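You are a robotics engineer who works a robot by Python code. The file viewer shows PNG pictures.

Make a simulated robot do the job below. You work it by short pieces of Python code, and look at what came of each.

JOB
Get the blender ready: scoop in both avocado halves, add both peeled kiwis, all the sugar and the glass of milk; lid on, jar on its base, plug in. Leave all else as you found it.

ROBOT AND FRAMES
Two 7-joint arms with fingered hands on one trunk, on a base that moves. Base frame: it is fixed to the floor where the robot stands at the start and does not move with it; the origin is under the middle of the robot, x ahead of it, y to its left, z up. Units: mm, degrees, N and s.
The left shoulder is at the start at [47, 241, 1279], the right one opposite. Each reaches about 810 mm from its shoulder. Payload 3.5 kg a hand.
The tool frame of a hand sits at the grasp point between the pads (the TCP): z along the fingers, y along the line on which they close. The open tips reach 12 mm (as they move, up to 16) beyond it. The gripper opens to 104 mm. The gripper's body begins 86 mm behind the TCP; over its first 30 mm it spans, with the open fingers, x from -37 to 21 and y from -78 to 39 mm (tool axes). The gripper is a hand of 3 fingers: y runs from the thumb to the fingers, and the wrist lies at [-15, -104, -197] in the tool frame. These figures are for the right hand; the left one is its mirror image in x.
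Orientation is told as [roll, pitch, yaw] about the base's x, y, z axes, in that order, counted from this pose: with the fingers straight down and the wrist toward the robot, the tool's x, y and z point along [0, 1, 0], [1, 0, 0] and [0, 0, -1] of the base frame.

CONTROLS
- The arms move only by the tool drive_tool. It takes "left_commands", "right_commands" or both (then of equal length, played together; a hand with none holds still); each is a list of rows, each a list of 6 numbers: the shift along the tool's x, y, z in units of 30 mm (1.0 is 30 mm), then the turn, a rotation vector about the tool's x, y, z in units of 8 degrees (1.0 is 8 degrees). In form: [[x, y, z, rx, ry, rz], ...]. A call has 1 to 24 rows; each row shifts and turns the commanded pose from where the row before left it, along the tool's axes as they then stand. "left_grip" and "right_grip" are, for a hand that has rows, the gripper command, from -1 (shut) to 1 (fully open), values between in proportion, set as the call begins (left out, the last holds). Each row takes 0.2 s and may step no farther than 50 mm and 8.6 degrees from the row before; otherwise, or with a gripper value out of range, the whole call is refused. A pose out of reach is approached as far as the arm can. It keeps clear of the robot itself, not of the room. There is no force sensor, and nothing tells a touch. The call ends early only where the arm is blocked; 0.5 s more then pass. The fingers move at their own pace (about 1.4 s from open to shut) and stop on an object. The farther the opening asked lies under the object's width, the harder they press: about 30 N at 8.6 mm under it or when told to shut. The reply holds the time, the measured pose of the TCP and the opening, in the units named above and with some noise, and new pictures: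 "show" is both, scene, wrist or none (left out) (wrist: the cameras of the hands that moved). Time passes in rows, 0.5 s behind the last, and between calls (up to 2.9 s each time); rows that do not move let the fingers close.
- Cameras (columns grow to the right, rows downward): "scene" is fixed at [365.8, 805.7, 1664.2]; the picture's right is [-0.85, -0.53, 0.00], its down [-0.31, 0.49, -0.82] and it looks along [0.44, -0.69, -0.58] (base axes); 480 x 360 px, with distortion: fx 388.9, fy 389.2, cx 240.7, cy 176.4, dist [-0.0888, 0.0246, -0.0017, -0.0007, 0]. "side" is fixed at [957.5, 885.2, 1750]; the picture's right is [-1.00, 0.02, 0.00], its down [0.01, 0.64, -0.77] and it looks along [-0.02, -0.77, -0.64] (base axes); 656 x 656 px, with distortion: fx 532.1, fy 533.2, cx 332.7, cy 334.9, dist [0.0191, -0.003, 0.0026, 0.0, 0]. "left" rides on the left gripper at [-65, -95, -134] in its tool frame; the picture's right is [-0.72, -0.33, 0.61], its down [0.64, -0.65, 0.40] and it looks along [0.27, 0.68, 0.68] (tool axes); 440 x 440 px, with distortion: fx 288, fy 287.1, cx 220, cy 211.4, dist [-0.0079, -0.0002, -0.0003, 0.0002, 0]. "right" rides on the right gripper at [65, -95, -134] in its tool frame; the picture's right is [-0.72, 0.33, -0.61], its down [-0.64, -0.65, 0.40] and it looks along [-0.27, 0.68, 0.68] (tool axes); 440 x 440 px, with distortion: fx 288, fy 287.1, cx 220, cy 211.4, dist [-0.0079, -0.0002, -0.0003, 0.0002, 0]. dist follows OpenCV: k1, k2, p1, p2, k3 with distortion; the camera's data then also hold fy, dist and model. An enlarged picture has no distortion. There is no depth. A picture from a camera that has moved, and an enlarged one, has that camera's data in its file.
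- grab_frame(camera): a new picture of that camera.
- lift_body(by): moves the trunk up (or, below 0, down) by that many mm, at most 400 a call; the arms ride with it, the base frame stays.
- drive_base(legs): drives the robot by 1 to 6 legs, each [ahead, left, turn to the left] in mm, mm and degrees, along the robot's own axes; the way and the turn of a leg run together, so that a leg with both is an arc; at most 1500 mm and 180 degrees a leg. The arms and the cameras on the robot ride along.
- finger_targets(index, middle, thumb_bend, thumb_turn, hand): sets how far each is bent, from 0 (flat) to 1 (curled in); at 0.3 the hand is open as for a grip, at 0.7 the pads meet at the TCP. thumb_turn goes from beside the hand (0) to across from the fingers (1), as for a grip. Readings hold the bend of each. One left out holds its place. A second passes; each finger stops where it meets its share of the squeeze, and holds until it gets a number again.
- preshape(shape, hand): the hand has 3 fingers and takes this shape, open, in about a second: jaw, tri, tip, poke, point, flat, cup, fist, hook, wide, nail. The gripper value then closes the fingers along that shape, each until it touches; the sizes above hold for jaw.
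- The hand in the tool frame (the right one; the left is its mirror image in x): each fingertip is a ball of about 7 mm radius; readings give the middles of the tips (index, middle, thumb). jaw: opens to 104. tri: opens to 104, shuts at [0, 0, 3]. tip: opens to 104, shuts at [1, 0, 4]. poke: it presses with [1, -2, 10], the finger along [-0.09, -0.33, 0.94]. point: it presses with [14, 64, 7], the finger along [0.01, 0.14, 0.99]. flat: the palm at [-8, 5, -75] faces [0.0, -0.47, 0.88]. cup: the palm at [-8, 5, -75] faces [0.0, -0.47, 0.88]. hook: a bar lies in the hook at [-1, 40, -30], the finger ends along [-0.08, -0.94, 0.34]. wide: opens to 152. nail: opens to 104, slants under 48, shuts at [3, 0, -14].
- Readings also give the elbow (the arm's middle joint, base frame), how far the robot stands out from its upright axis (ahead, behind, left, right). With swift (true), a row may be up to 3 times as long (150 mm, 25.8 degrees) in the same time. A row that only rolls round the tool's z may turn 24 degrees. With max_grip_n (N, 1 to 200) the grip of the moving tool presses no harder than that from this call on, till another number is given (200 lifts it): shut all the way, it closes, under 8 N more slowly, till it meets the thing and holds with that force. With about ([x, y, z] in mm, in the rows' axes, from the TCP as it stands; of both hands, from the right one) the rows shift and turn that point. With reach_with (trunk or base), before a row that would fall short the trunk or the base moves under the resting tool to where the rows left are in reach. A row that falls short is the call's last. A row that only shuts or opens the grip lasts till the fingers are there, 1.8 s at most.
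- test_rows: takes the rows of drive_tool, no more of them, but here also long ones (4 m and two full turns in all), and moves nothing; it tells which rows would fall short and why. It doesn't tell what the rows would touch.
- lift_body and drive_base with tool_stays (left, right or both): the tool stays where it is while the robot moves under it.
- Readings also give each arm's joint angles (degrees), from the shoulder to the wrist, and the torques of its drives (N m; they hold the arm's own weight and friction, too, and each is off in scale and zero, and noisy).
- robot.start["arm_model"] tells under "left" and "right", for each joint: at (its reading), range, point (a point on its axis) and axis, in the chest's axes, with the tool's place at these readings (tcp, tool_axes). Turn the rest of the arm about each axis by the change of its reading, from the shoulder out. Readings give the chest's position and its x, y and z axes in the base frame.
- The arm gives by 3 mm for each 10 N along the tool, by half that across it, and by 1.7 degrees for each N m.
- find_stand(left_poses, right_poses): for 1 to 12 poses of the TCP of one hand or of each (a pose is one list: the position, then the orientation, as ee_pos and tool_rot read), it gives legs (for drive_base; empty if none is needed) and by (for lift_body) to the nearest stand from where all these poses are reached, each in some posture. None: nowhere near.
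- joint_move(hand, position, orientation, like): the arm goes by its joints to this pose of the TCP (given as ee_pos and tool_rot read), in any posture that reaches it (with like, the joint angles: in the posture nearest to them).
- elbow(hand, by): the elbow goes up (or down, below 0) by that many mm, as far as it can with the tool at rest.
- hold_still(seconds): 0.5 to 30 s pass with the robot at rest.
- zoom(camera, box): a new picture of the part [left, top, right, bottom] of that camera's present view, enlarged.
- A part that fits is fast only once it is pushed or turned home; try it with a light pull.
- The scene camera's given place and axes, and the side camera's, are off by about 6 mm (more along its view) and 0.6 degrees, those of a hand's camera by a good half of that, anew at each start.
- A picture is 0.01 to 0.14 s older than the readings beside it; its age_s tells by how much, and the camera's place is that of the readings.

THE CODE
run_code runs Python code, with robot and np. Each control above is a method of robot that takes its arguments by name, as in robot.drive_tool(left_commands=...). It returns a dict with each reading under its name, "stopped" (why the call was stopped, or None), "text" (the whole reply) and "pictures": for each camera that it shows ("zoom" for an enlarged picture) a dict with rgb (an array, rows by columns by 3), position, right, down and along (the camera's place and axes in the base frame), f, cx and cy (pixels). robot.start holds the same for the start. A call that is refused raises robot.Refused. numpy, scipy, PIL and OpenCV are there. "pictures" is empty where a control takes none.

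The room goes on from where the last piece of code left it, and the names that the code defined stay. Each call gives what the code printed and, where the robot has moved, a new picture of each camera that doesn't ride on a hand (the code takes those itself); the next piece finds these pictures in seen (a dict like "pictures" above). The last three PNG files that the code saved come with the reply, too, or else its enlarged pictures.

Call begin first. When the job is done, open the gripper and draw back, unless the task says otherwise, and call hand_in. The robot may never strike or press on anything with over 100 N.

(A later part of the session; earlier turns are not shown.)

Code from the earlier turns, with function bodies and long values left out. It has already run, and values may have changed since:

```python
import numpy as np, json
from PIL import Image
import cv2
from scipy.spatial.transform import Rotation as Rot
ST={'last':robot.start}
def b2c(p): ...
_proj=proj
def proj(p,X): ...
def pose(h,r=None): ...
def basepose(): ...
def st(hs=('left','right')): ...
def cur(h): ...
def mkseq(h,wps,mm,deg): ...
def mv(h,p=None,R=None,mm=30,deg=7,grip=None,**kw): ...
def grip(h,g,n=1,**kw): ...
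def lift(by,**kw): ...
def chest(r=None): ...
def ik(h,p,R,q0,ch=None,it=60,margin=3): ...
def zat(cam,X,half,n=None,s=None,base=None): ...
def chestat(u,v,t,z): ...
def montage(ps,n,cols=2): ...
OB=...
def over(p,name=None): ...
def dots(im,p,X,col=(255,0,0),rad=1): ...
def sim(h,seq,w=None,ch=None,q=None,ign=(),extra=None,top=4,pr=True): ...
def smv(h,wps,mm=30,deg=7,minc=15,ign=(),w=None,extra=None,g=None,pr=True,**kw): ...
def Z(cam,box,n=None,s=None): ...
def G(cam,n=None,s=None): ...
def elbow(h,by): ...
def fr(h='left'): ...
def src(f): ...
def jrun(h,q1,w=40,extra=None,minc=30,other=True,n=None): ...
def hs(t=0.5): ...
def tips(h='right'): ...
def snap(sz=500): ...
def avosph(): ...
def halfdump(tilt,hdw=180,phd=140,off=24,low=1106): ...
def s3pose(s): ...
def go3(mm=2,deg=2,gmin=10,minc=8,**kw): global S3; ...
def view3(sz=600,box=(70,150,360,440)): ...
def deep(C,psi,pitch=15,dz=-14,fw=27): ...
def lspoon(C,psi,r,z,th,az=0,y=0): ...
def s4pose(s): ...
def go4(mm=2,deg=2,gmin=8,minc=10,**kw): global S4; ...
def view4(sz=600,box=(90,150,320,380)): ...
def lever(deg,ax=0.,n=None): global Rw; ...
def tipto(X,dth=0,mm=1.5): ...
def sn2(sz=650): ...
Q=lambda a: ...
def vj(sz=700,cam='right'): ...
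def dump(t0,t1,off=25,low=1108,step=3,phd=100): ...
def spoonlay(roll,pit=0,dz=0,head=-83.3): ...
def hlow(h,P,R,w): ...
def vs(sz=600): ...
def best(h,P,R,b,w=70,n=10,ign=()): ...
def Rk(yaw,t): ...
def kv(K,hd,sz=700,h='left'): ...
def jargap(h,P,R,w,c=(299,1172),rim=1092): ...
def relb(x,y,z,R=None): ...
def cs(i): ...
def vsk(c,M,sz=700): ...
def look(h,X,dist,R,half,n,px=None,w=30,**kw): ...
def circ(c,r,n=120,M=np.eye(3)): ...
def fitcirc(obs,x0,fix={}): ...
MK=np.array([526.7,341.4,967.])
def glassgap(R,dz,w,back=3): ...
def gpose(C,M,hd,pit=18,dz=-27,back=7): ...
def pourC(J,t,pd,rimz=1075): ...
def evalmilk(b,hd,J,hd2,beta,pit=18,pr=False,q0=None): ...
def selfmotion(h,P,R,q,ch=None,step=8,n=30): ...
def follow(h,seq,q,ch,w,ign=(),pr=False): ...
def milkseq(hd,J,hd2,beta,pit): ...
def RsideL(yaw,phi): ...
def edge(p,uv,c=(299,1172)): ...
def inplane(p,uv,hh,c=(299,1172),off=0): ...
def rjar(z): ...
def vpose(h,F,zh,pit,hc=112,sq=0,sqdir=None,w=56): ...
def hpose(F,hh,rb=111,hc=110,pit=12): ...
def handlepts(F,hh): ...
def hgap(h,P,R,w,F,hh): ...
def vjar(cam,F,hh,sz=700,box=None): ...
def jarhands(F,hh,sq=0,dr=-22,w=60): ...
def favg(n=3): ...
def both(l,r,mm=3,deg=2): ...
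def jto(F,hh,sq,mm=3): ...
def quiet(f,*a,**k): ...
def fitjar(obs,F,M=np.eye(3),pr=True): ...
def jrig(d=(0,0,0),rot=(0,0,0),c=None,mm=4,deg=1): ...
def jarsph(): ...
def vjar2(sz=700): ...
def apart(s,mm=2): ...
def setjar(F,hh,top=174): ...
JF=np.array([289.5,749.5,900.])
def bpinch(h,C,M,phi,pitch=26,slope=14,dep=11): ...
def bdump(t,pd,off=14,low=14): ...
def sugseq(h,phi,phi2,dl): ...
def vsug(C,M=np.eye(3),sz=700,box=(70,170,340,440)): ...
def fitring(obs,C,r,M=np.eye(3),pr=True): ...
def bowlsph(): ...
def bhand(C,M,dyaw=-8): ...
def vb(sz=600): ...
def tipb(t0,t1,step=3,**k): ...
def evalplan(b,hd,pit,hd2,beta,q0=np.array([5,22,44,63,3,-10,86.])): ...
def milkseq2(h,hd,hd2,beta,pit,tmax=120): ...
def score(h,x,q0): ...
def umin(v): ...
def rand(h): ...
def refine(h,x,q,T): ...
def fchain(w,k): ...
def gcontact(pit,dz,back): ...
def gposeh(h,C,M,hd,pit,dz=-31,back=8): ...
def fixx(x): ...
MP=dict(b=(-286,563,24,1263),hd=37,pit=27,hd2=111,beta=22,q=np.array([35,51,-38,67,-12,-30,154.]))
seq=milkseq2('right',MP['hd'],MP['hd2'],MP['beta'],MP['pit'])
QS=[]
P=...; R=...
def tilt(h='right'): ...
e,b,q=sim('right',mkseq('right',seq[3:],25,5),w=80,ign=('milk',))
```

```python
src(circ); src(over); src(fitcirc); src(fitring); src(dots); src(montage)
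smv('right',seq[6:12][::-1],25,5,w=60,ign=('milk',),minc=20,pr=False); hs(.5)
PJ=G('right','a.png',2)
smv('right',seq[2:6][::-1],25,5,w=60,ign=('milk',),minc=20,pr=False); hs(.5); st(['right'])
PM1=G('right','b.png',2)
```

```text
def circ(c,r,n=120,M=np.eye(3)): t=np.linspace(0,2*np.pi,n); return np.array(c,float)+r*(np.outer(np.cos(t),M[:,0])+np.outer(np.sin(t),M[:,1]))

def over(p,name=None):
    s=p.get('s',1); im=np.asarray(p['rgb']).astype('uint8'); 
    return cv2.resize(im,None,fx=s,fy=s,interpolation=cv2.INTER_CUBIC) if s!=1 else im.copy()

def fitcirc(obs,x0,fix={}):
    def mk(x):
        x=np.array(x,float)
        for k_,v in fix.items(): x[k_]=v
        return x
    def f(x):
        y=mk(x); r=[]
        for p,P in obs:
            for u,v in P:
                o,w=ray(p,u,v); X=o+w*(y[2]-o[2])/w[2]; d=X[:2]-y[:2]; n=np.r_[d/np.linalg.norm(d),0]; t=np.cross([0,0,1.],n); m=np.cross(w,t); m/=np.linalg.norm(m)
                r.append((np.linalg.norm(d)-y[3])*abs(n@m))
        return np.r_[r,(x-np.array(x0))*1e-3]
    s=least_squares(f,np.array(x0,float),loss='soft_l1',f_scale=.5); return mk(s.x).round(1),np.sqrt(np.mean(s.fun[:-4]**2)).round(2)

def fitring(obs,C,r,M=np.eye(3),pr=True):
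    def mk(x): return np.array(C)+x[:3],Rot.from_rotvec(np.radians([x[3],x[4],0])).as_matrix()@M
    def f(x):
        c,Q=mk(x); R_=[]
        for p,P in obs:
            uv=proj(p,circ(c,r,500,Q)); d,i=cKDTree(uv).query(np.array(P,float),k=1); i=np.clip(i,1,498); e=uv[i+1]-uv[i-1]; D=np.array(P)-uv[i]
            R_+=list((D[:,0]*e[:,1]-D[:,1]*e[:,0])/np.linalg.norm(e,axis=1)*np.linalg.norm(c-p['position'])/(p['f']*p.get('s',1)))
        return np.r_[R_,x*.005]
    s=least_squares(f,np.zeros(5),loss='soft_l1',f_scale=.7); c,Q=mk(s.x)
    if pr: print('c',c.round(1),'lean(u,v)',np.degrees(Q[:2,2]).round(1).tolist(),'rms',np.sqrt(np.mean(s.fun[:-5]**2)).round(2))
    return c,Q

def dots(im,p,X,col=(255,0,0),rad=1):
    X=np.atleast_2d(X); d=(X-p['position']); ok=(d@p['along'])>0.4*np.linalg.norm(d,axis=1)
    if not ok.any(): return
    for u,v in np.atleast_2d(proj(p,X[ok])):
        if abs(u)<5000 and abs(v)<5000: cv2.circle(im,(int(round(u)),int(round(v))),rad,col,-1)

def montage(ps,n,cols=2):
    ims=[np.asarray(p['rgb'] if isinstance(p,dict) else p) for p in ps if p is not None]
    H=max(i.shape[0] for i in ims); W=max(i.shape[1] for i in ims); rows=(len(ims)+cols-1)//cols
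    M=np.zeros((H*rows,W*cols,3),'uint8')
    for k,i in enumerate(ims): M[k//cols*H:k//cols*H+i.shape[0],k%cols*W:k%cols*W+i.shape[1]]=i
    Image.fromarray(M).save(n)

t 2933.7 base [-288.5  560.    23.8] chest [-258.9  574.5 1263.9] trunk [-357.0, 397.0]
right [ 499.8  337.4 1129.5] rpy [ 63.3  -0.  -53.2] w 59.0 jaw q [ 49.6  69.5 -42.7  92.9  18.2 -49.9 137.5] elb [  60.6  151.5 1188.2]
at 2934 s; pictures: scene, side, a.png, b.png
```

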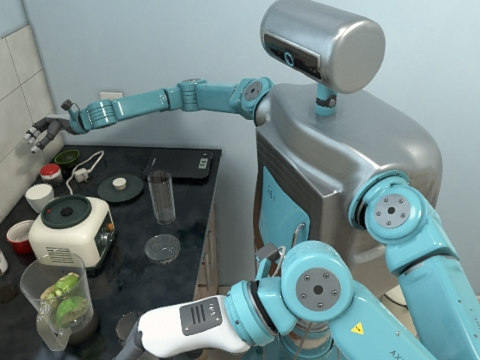

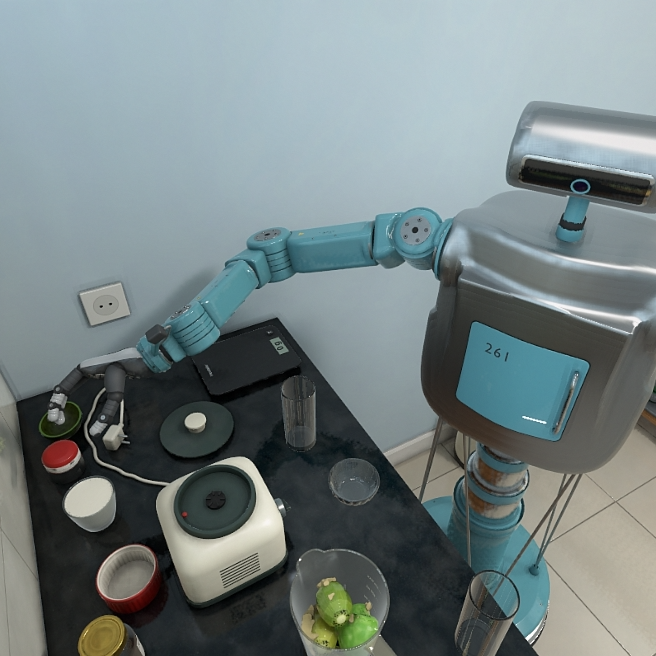

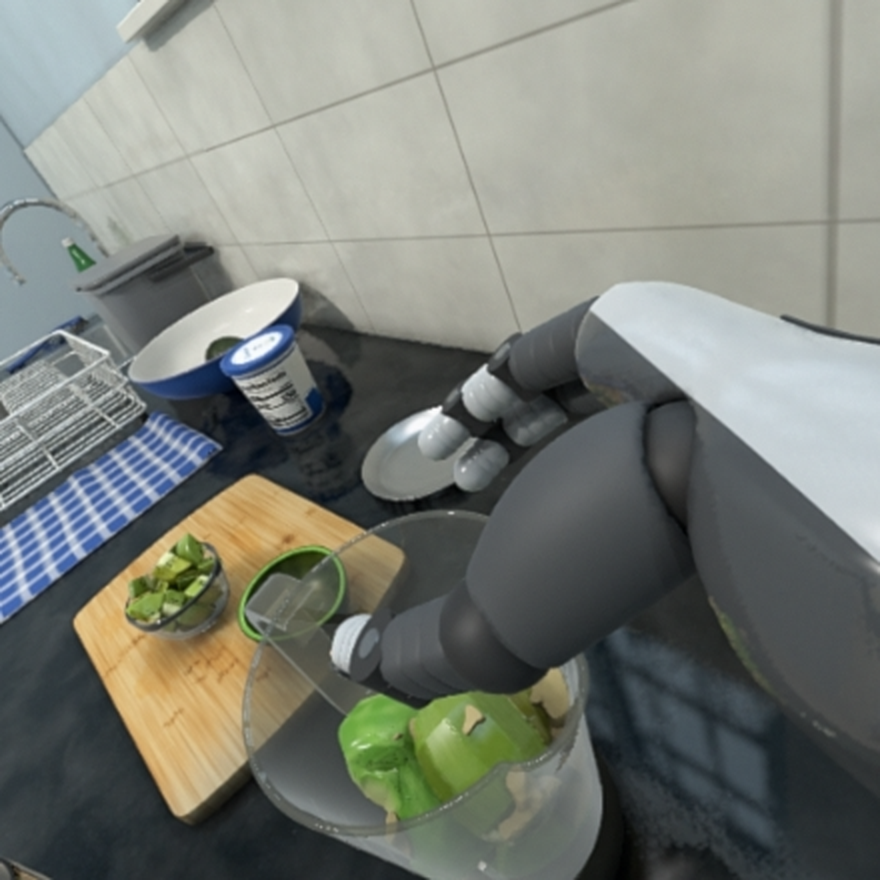

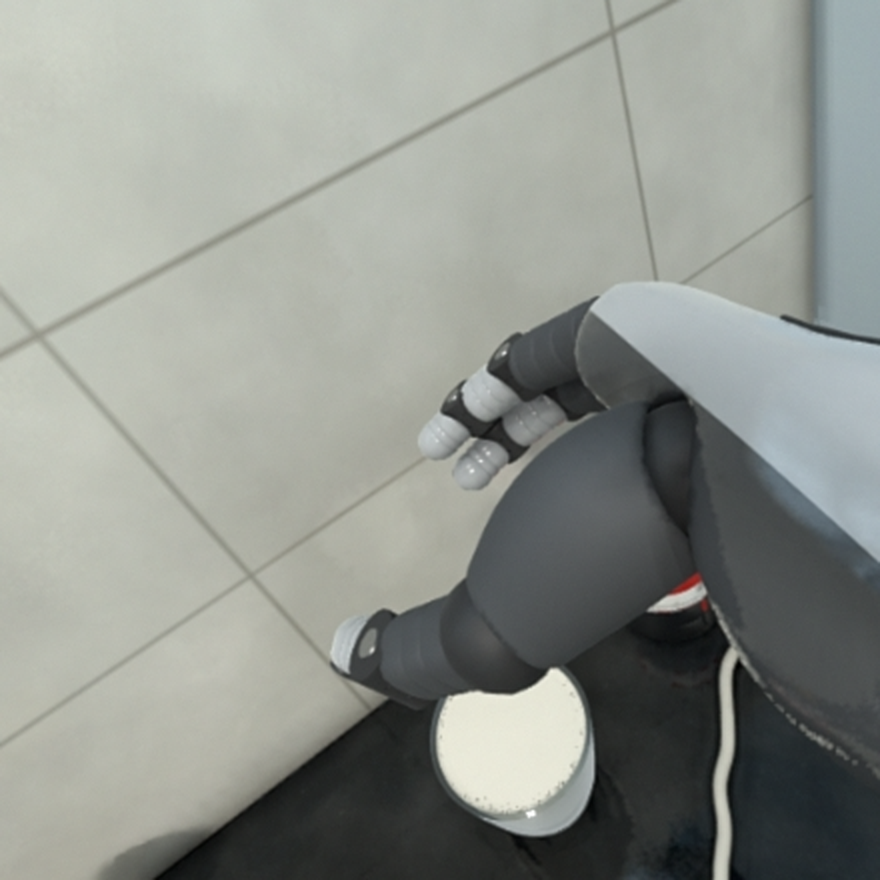

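```python
im=over(PJ); dots(im,PJ,circ([JF[0],JF[1],1074],61.5)); Image.fromarray(im).save('c.png')
P0,Rg=gposeh('right',MK,np.eye(3),MP['hd'],MP['pit']); ax=Rg[:,2]
grip('right',1.0,3)
smv('right',[(P0-55*ax+[0,0,70],Rg),(P0-55*ax,Rg)],15,4,w=104,minc=12); hs(.6); st(['right']); fr('right')
PM2=G('right','a.png',2); im=over(PM2); dots(im,PM2,circ(MK,41)); dots(im,PM2,circ([MK[0],MK[1],901],27),(0,255,0)); Image.fromarray(im).save('a.png')
SM2=zat('side',MK+[-15,-10,-15],55,'b.png')
```

```text
right ikerr 0.3 q [ 29.9  63.1 -42.   80.9  -9.4 -34.8 162. ] elb [  38.7  158.6 1132. ] [('timer', (20, 11, 16)), ('milk', (27, 11, 9)), ('knob', (42, 11, 36)), ('counter', (45, 11, 19))]
t 2942.9 base [-288.5  560.    23.8] chest [-259.2  575.  1261.6] trunk [-357.0, 397.0]
right [480.5 307.8 963. ] rpy [ 63.3  -0.  -53.2] w 97.8 jaw q [ 22.5  57.8 -27.8  81.   -7.9 -34.  151. ] elb [  25.4  166.5 1103.5]
97.8 [[6.0, 56.4, 4.1], [-10.8, 59.9, 4.0], [-0.2, -58.8, 1.4]] [0.32, 0.3, 0.33, 0.97]
at 2944 s; pictures: scene, side, c.png, a.png, b.png
```

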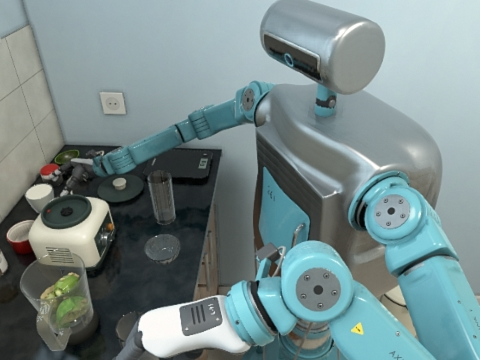

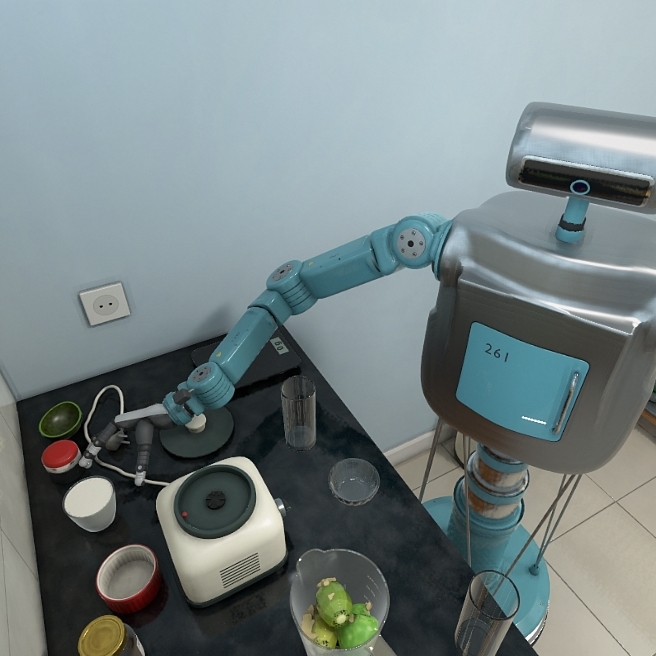

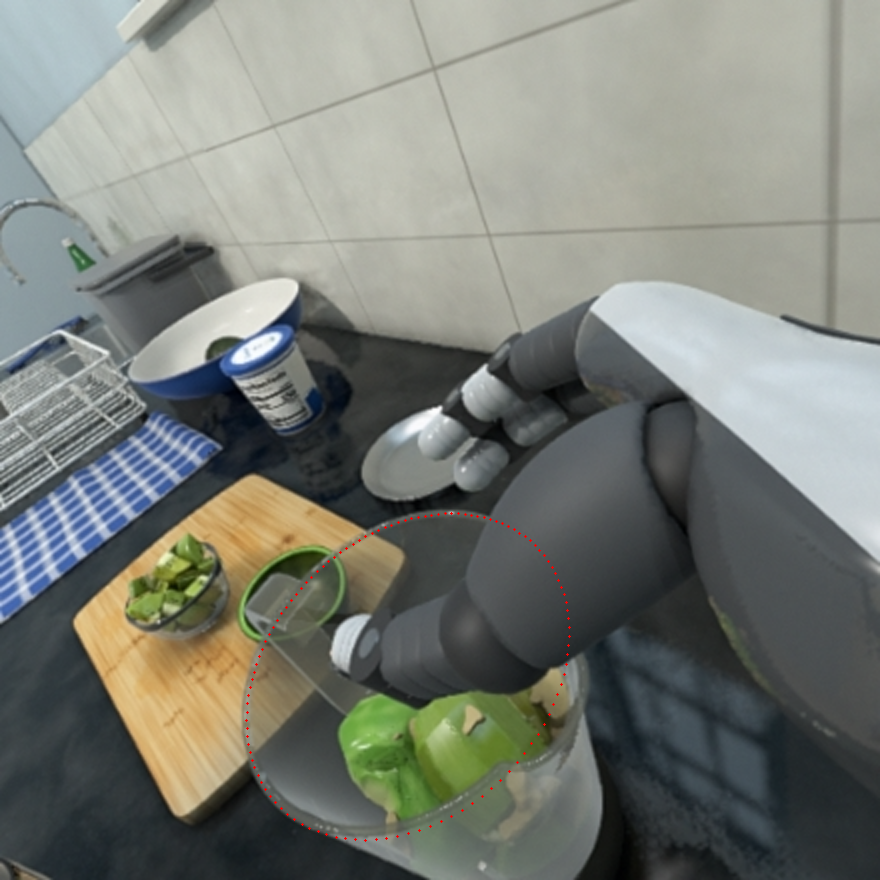

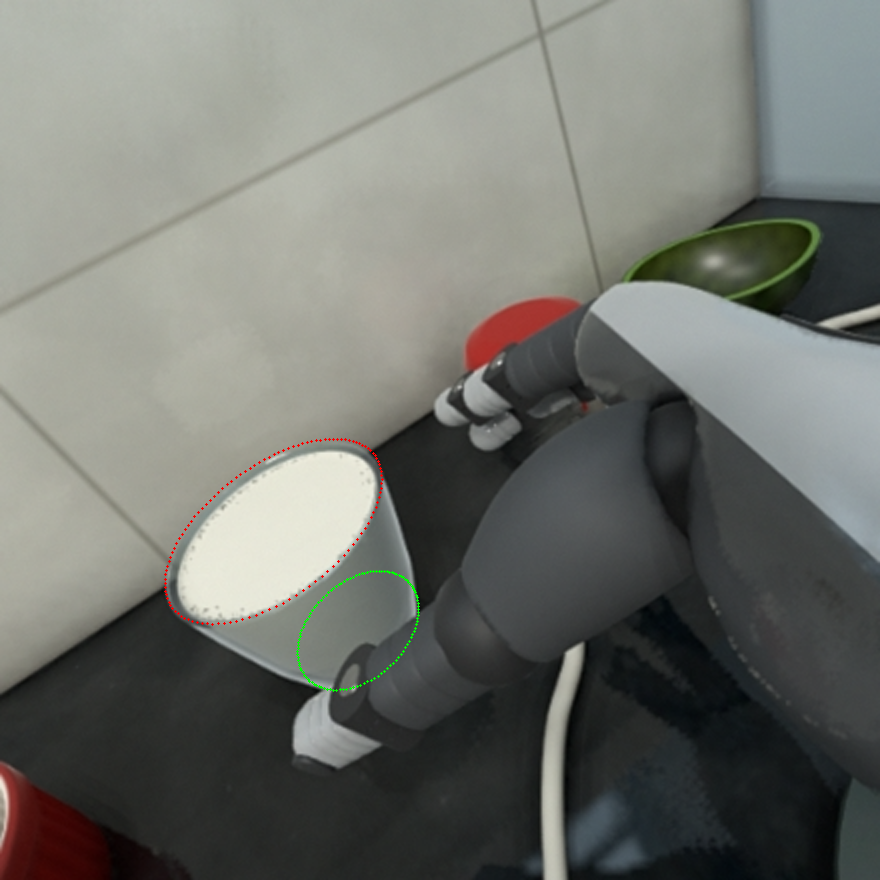

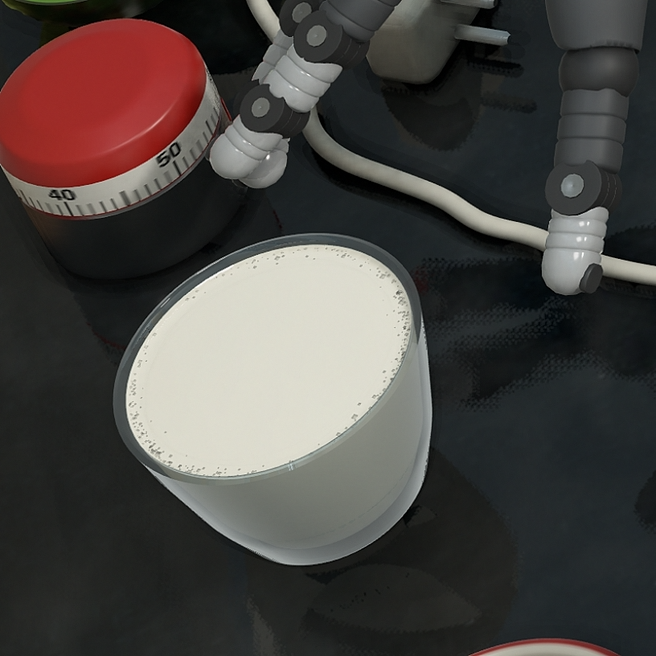

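```python
def milkedge(p,C,n=90,r0=30,r1=46,M=np.eye(3)):
    im=over(p).astype(float).mean(2); im=cv2.GaussianBlur(im,(0,0),1.0); from scipy.ndimage import map_coordinates
    out=[]; rs=np.arange(r0,r1,.05)
    for a in np.arange(n)*2*np.pi/n:
        X=np.array(C)+np.outer(rs,M@[np.cos(a),np.sin(a),0]); uv=proj(p,X); g=map_coordinates(im,[uv[:,1],uv[:,0]],order=1,mode='nearest')
        top=np.median(g[:40])
        if top<170: continue
        k=np.where(g>top-30)[0].max(); out.append(uv[k])
    return np.array(out)
ZM2=zat('right',MK+[0,0,-15],75,'a.png'); ZS2=zat('side',MK+[0,0,-15],42,'b.png')
E1=milkedge(ZM2,MK); E2=milkedge(ZS2,MK); E0=milkedge(PM1,MK)
print(len(E1),len(E2),len(E0))
print('hand only',fitcirc([(ZM2,E1)],[527,341,966,38],{2:966})); print('side only',fitcirc([(ZS2,E2)],[527,341,966,38],{2:966}))
print('two hand',fitcirc([(ZM2,E1),(PM1,E0)],[527,341,966,38]));print('all',fitcirc([(ZM2,E1),(ZS2,E2)],[527,341,966,38]))
im=over(ZM2)
for u,v in E1: cv2.circle(im,(int(u),int(v)),1,(0,0,255),-1)
dots(im,ZM2,circ(MK,41)); Image.fromarray(im).save('a.png')
im=over(SM2); 
for t in tips('right'): dots(im,SM2,circ(t,7,30,np.c_[SM2['right'],SM2['down'],SM2['along']]),(0,255,0))
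dots(im,SM2,circ(MK,41)); Image.fromarray(im).save('c.png')
```

```text
90 90 66
hand only (array([523.7, 341.4, 966. ,  36.6]), np.float64(0.65))
side only (array([527.4, 343.9, 966. ,  37.4]), np.float64(0.38))
two hand (array([529.3, 342.1, 962.3,  37.7]), np.float64(0.84))
all (array([527.7, 341.7, 963.4,  37.5]), np.float64(0.54))
at 2949 s; pictures: b.png, a.png, c.png
```

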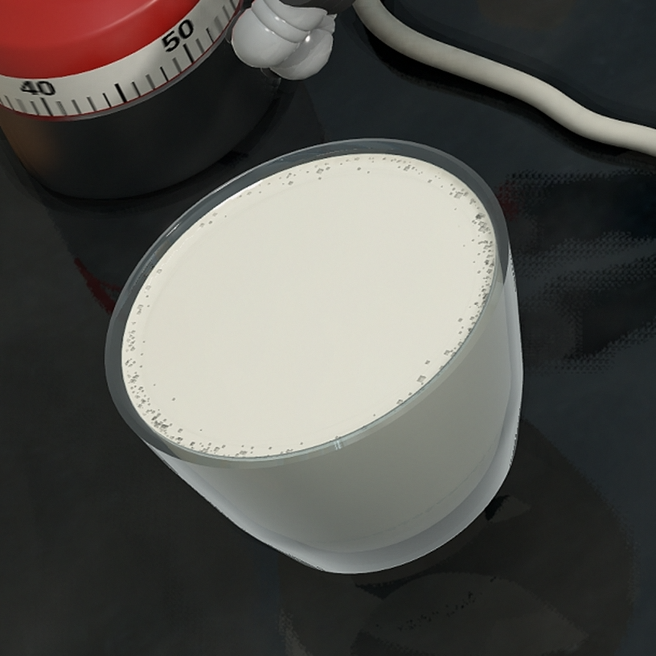

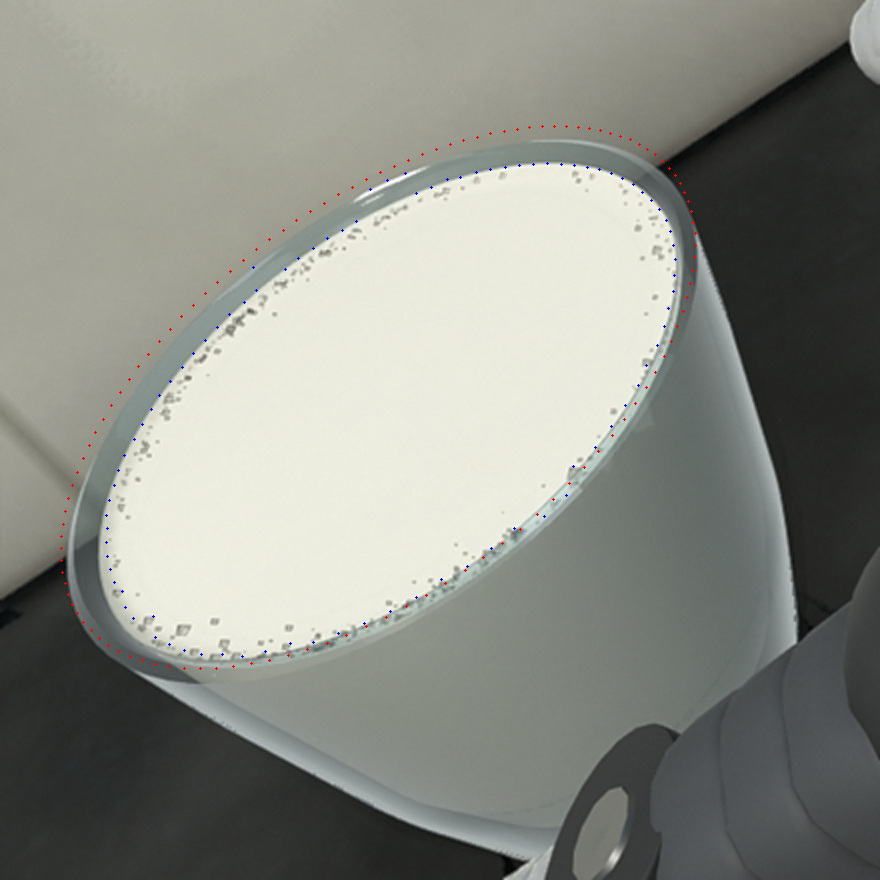

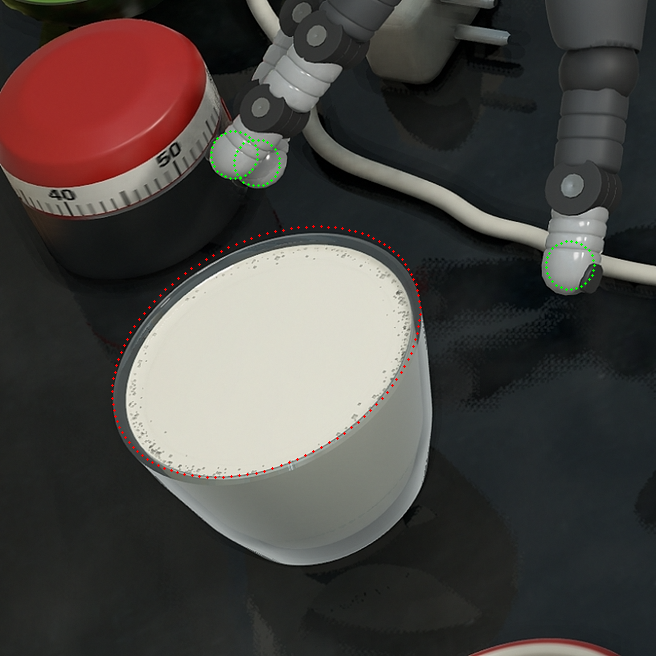

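```python
MK=np.array([527.5,341.7,965.]); OB['milk']=[527.5,341.7,42,966]
print(gcontact(27,-31,8))
P0,Rg=gposeh('right',MK,np.eye(3),MP['hd'],MP['pit']); P0=P0+2.2*Rg[:,1]
smv('right',[(P0-25*ax,Rg)],5,4,w=104,minc=8,ign=('milk',)); a=zat('side',MK+[-10,-5,-15],48,'a.png')
smv('right',[(P0,Rg)],3,4,w=104,minc=8,ign=('milk',)); hs(.6); st(['right']); fr('right'); print(tilt())
ZM3=zat('right',MK+[0,0,-15],85,'b.png'); ZS3=zat('side',MK+[-5,-5,-15],48,'c.png')
```

```text
[(np.float64(89.5), [-17.0, -36.0, -11.0], -19), (np.float64(69.0), [-7.0, -35.0, -37.0], 4), (np.float64(78.5), [-13.0, 36.0, -20.0], -11)]
right ikerr 0.2 q [ 29.5  52.2 -30.8  71.9  -8.3 -30.7 147.4] elb [  44.   195.1 1091.6] [('timer', (16, 6, 14)), ('counter', (30, 6, 19)), ('knob', (39, 3, 36)), ('lid', (47, 6, 36))]
right ikerr 0.1 q [ 34.2  47.  -31.6  63.8 -10.2 -27.8 145.3] elb [  57.6  221.9 1082.9] [('timer', (16, 5, 13)), ('counter', (18, 8, 19)), ('knob', (36, 8, 38)), ('lid', (38, 8, 36))]
t 2956.0 base [-288.5  560.    23.8] chest [-259.2  575.  1261.6] trunk [-357.0, 397.0]
right [521.7 334.7 936.7] rpy [ 63.3  -0.  -53.2] w 97.8 jaw q [ 33.6  46.2 -30.4  63.5 -11.6 -27.5 145.7] elb [  55.5  224.2 1082.1]
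97.8 [[6.0, 56.4, 4.1], [-10.8, 59.9, 4.0], [-0.2, -58.8, 1.4]] [0.32, 0.3, 0.33, 0.97]
(array([ 0.2, -0.2, -0.2]), array([-1.4, -1. , -0.9]))
at 2956 s; pictures: scene, side, a.png, b.png, c.png
```

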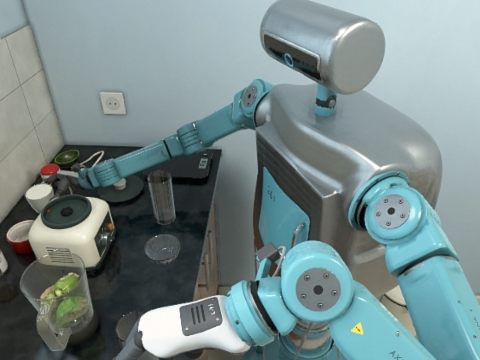

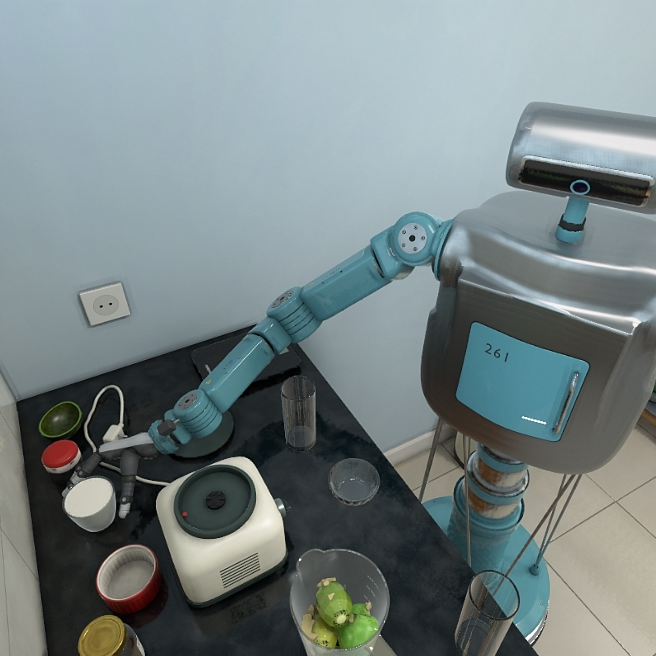

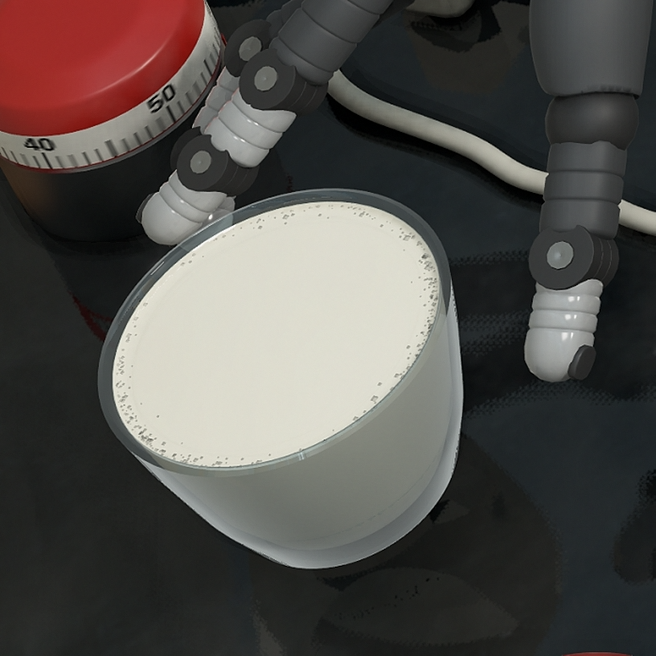

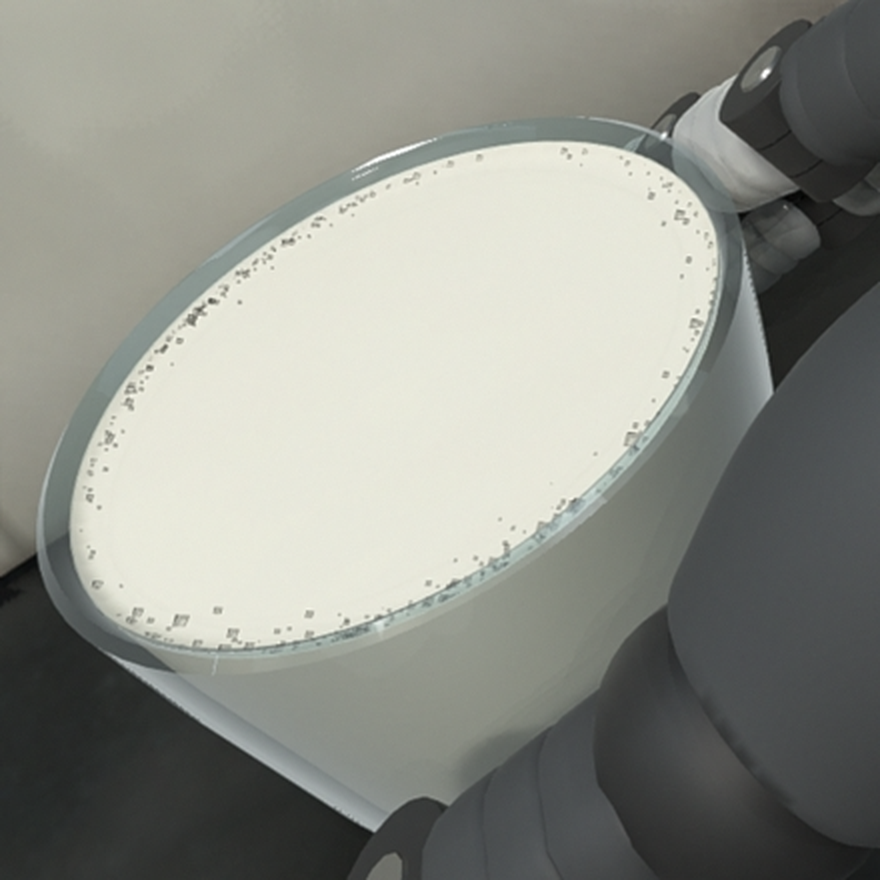

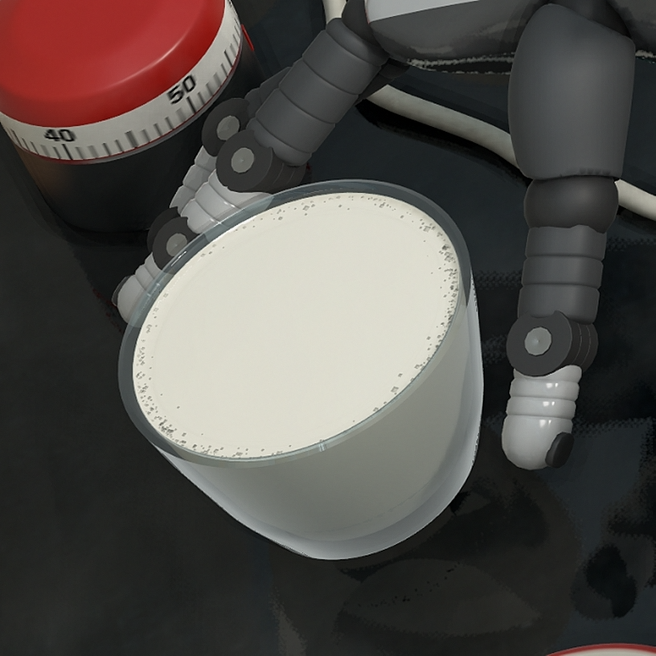

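```python
from scipy.ndimage import map_coordinates
def edgepts(p,C,M,r,wpx=10,n=120,sig=1.0,sgn=0,thr=2.5):
    im=cv2.GaussianBlur(over(p).astype(float).mean(2),(0,0),sig); uv=proj(p,circ(C,r,n+1,M))[:-1]; t=np.roll(uv,-1,0)-np.roll(uv,1,0); t/=np.linalg.norm(t,axis=1)[:,None]; nn=np.c_[t[:,1],-t[:,0]]
    if ((uv-uv.mean(0))*nn).sum()<0: nn=-nn
    s=np.arange(-wpx,wpx+.01,.25); out=[]
    for c,m,tt in zip(uv,nn,t):
        g=np.mean([map_coordinates(im,[c[1]+s*m[1]+k*tt[1],c[0]+s*m[0]+k*tt[0]],order=1,mode='nearest') for k in(-3,-1.5,0,1.5,3)],0); d=np.gradient(g)*4
        d=np.abs(d) if sgn==0 else d*sgn; pk=[i for i in range(2,len(d)-2) if d[i]>=d[i-1] and d[i]>d[i+1] and d[i]>thr]
        if pk: i=min(pk,key=lambda i:abs(s[i])) if sgn==0 else max(pk,key=lambda i:d[i]); out.append(c+s[i]*m)
    return np.array(out)
def rimfit(p,C,M=np.eye(3),name=None):
    # milk edge first (strong), then the outer rim
    c,Q=np.array(C,float)-M[:,2]*1.7,M
    for w in(30,10):
        E=edgepts(p,c,Q,37.7,w,sgn=-1,thr=6); c,Q=fitring([(p,E)],c,37.7,Q,pr=False)
    c2,Q2=c+Q[:,2]*1.7,Q
    for w in(9,5,3):
        E2=edgepts(p,c2,Q2,41,w,thr=1.2); c2,Q2=fitring([(p,E2)],c2,41,Q2,pr=False)
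    print('milk',c.round(1),np.degrees(Q[:2,2]).round(1),'| rim',c2.round(1),np.degrees(Q2[:2,2]).round(1),len(E2))
    if name:
        im=over(p)
        for u,v in E: cv2.circle(im,(int(u),int(v)),1,(0,0,255),-1)
        for u,v in E2: cv2.circle(im,(int(round(u)),int(round(v))),1,(255,0,0),-1)
        Image.fromarray(im).save(name)
    return c2,Q2
rimfit(ZM3,MK,name='a.png'); rimfit(ZS3,MK,name='b.png'); rimfit(ZM2,MK); rimfit(ZS2,MK)
```

```text
milk [526.2 342.  964.7] [ 0.9 -0.3] | rim [526.4 341.8 966.2] [ 0.9 -0.1] 88
milk [526.4 351.  974.6] [ 0.2 -1.2] | rim [527.  344.6 968.8] [ 0.4 -1.3] 111
milk [525.5 341.7 964.8] [ 0.9 -0.4] | rim [527.1 341.9 965.2] [ 0.5 -0.4] 108
milk [526.3 351.5 975.1] [ 0.2 -1.2] | rim [526.9 345.6 969.6] [ 0.6 -1.2] 104
at 2956 s; pictures: a.png, b.png
```

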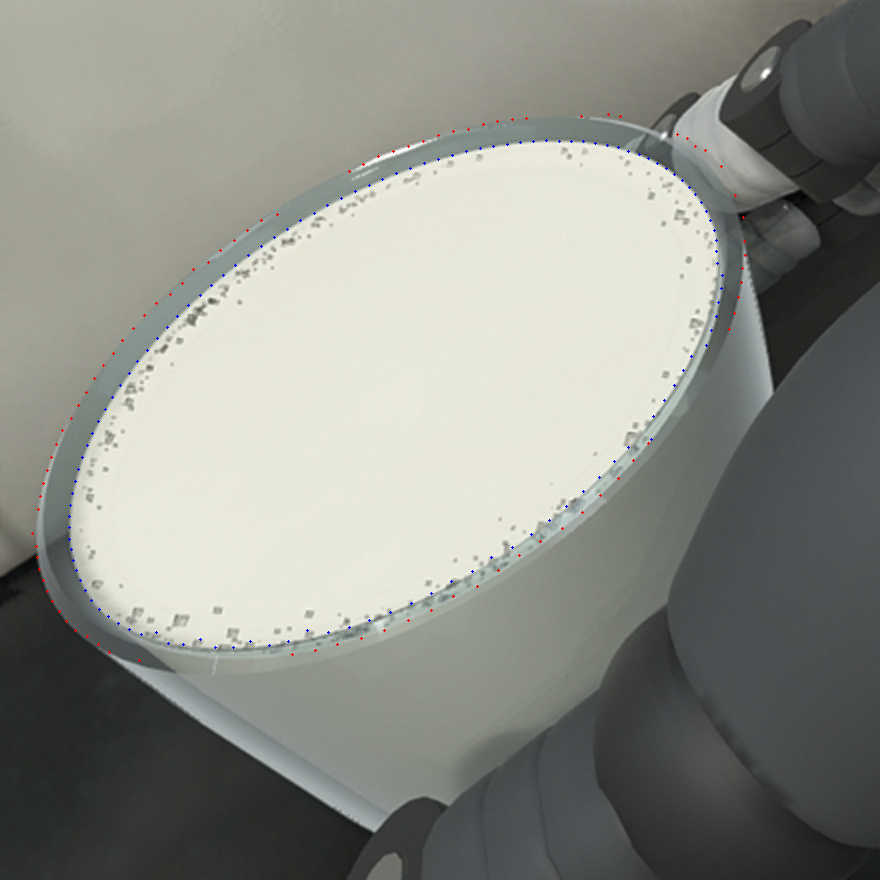

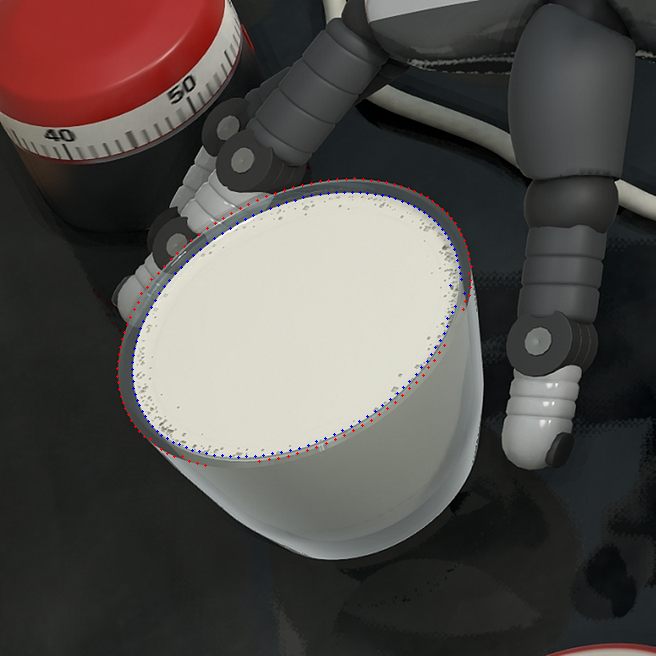

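```python
g0=G('right',s=1); u,v=_proj(g0,MK+[0,0,-8]); HB=[float(u-85),float(v-85),float(u+85),float(v+85)]
GC=MK.copy()
def gl(C=None,n1='a.png',n2='b.png',side=True):
    global ZH,ZS_
    C=GC if C is None else C
    ZH=Z('right',HB); r1=rimfit(ZH,C,name=n1)
    if side:
        ZS_=zat('side',C+[-5,-5,-15],48); rimfit(ZS_,C,name=n2)
    return r1
gl(); HREF=ZH; SREF=ZS_; TQ0=np.array(ST['last']['right_joint torques'])
grip('right',-1,1,max_grip_n=2); fr('right'); hs(1); fr('right'); print(tilt())
gl()
```

```text
milk [526.2 342.  964.7] [ 0.9 -0.3] | rim [526.6 341.7 966. ] [ 0.8 -0.1] 91
milk [526.4 351.  974.6] [ 0.2 -1.2] | rim [527.  344.6 968.8] [ 0.3 -1.3] 112
74.9 [[5.8, 51.1, 4.6], [-11.3, 36.0, 4.1], [0.1, -43.0, 3.3]] [0.34, 0.48, 0.43, 0.99]
74.8 [[5.2, 49.0, 5.0], [-11.3, 36.0, 4.1], [0.1, -43.0, 3.3]] [0.35, 0.48, 0.43, 0.99]
(array([ 0.2, -0.2, -0.2]), array([-1.5, -1.1, -0.9]))
milk [526.9 341.2 964.8] [ 0.9 -0.3] | rim [527.5 341.  966. ] [ 0.8 -0. ] 97
milk [527.1 350.4 974.8] [ 0.3 -1.2] | rim [527.7 344.4 969.3] [ 0.6 -0.9] 114
at 2965 s; pictures: scene, side, a.png, b.png
```

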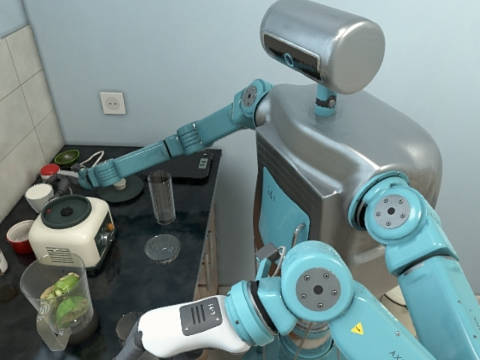

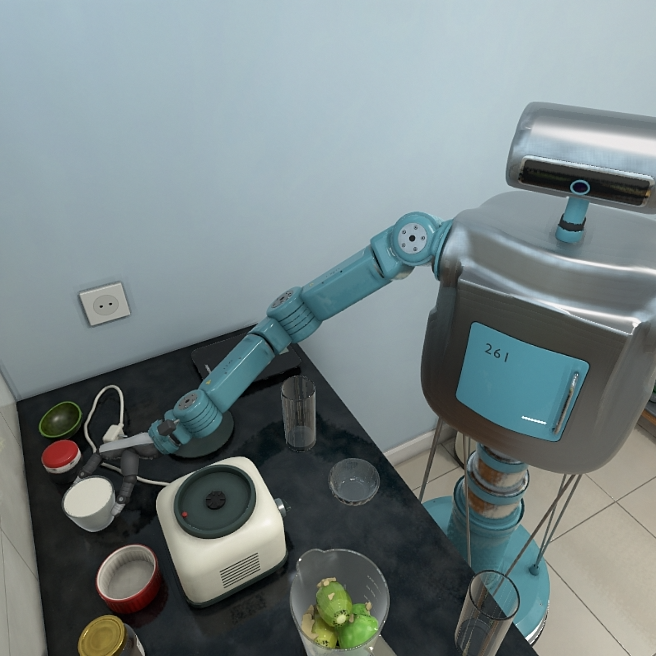

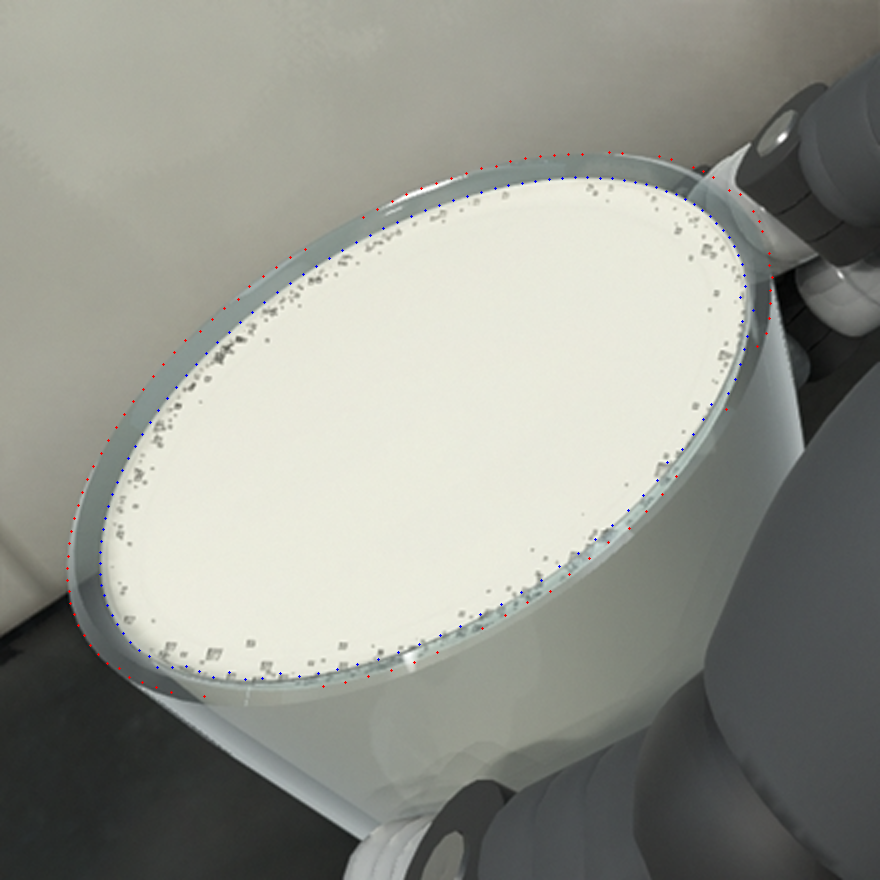

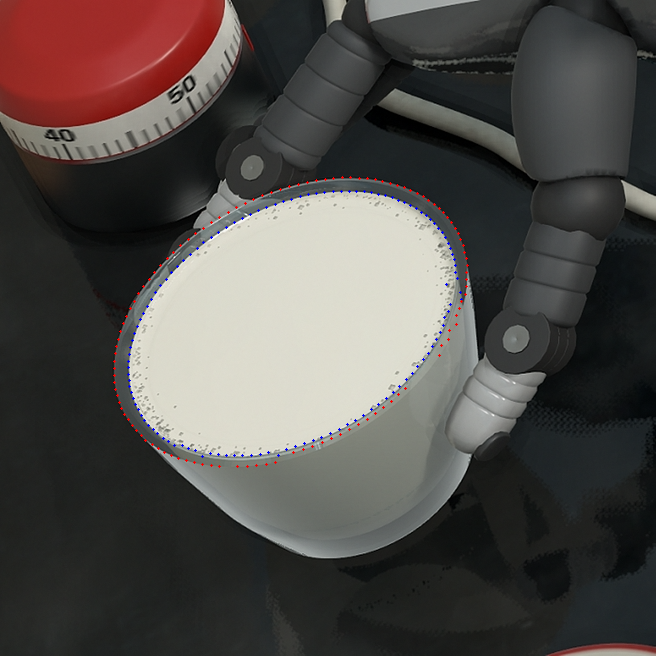

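```python
for F in (4,7,11):
    grip('right',-1,1,max_grip_n=F); hs(.6); print('F',F,tilt()); fr('right'); gl()
```

```text
F 4 (array([ 0.1, -0.3, -0.2]), array([-1.6, -0.9, -0.9]))
72.5 [[4.9, 46.8, 6.0], [-10.0, 35.2, 4.1], [0.6, -40.7, 3.1]] [0.36, 0.48, 0.44, 0.99]
milk [526.8 341.1 964.9] [ 1.  -0.3] | rim [527.8 340.9 965.8] [0.7 0. ] 99
milk [527.1 350.4 974.9] [ 0.3 -1.2] | rim [527.8 344.1 969. ] [ 0.6 -1.1] 112
F 7 (array([ 0.1, -0.3, -0.2]), array([-1.6, -0.8, -0.9]))
71.8 [[4.7, 44.4, 6.3], [-10.0, 35.2, 4.1], [-0.8, -41.1, 3.0]] [0.37, 0.48, 0.45, 1.0]
milk [526.9 340.9 964.8] [ 0.8 -0.5] | rim [527.9 340.7 965.7] [ 0.6 -0.3] 93
milk [527.1 350.4 975. ] [ 0.3 -1.2] | rim [527.9 343.1 967.4] [0.2 0.1] 119
F 11 (array([ 0.2, -0.2, -0.2]), array([-1.6, -1. , -1.1]))
71.8 [[4.9, 44.5, 6.8], [-10.6, 36.0, 4.0], [0.0, -38.8, 3.3]] [0.38, 0.48, 0.45, 1.0]
milk [528.6 340.  963.2] [ 0.7 -0.5] | rim [528.6 340.1 965. ] [ 0.2 -0.9] 93
milk [528.8 346.5 971.2] [ 0.5 -1.8] | rim [528.9 344.7 970.5] [ 0.2 -1.5] 120
at 2969 s; pictures: scene, side, a.png, b.png
```

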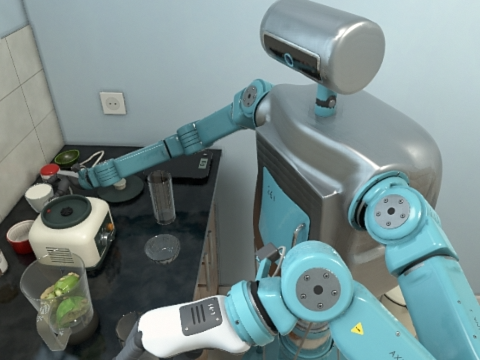

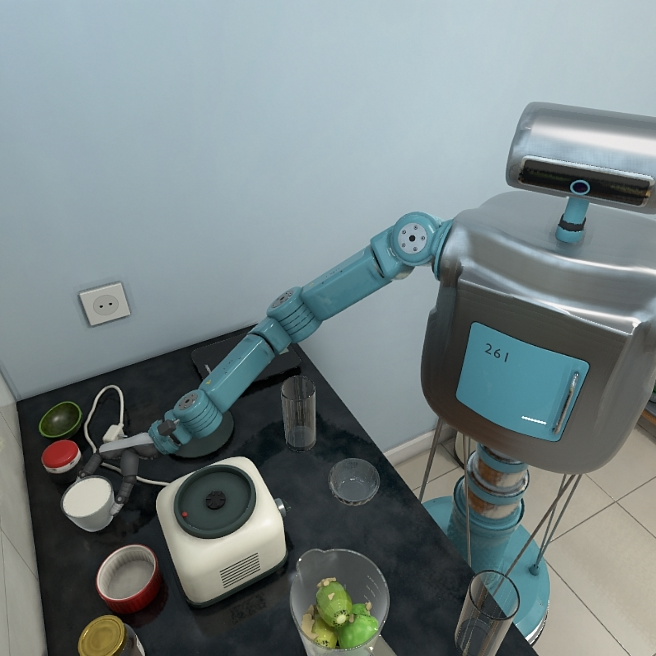

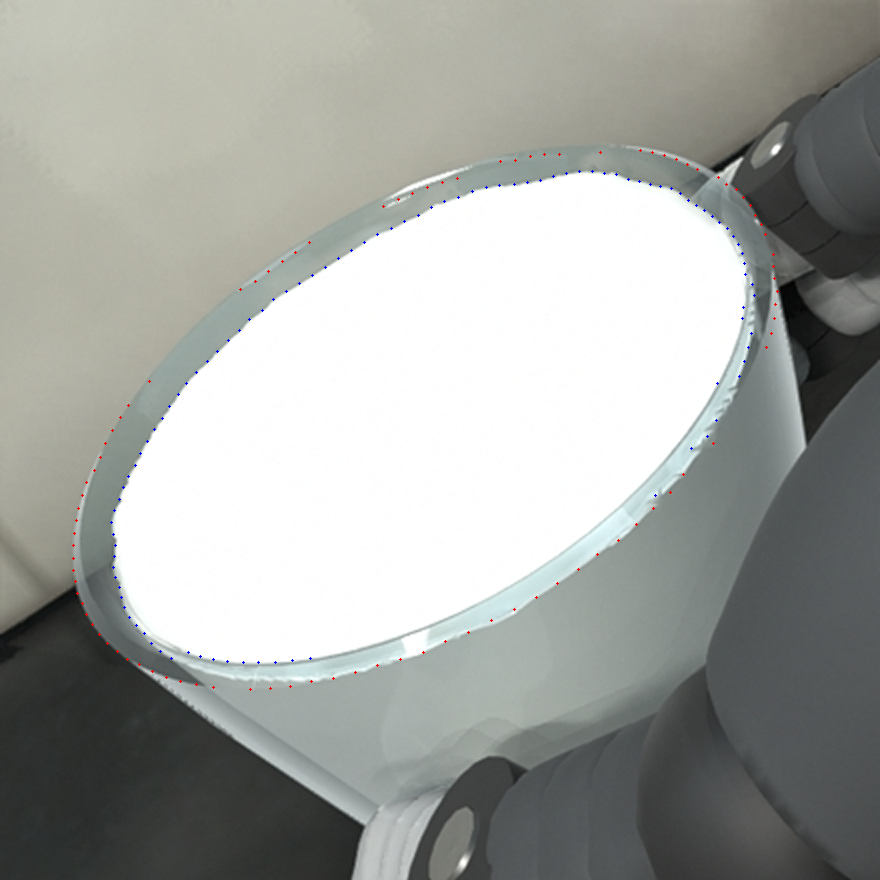

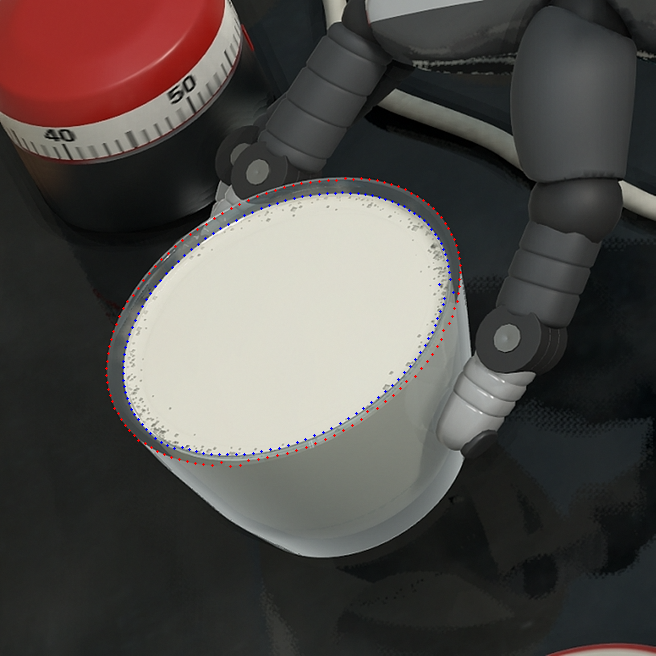

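```python
hs(1.5); fr('right'); gl(n1='a.png',n2='b.png'); c=zat('scene',MK+[0,0,-25],36,'c.png')
```

```text
71.8 [[5.8, 44.0, 7.0], [-10.7, 35.6, 4.1], [0.0, -38.8, 3.3]] [0.38, 0.48, 0.45, 1.0]
milk [529.1 340.2 963.5] [ 1.6 -0.1] | rim [529.3 340.2 965.4] [ 1.2 -0.1] 97
milk [528.7 346.5 970.9] [ 0.5 -1.8] | rim [528.8 344.7 970.1] [ 0.2 -1.3] 120
at 2970 s; pictures: scene, side, a.png, b.png, c.png
```

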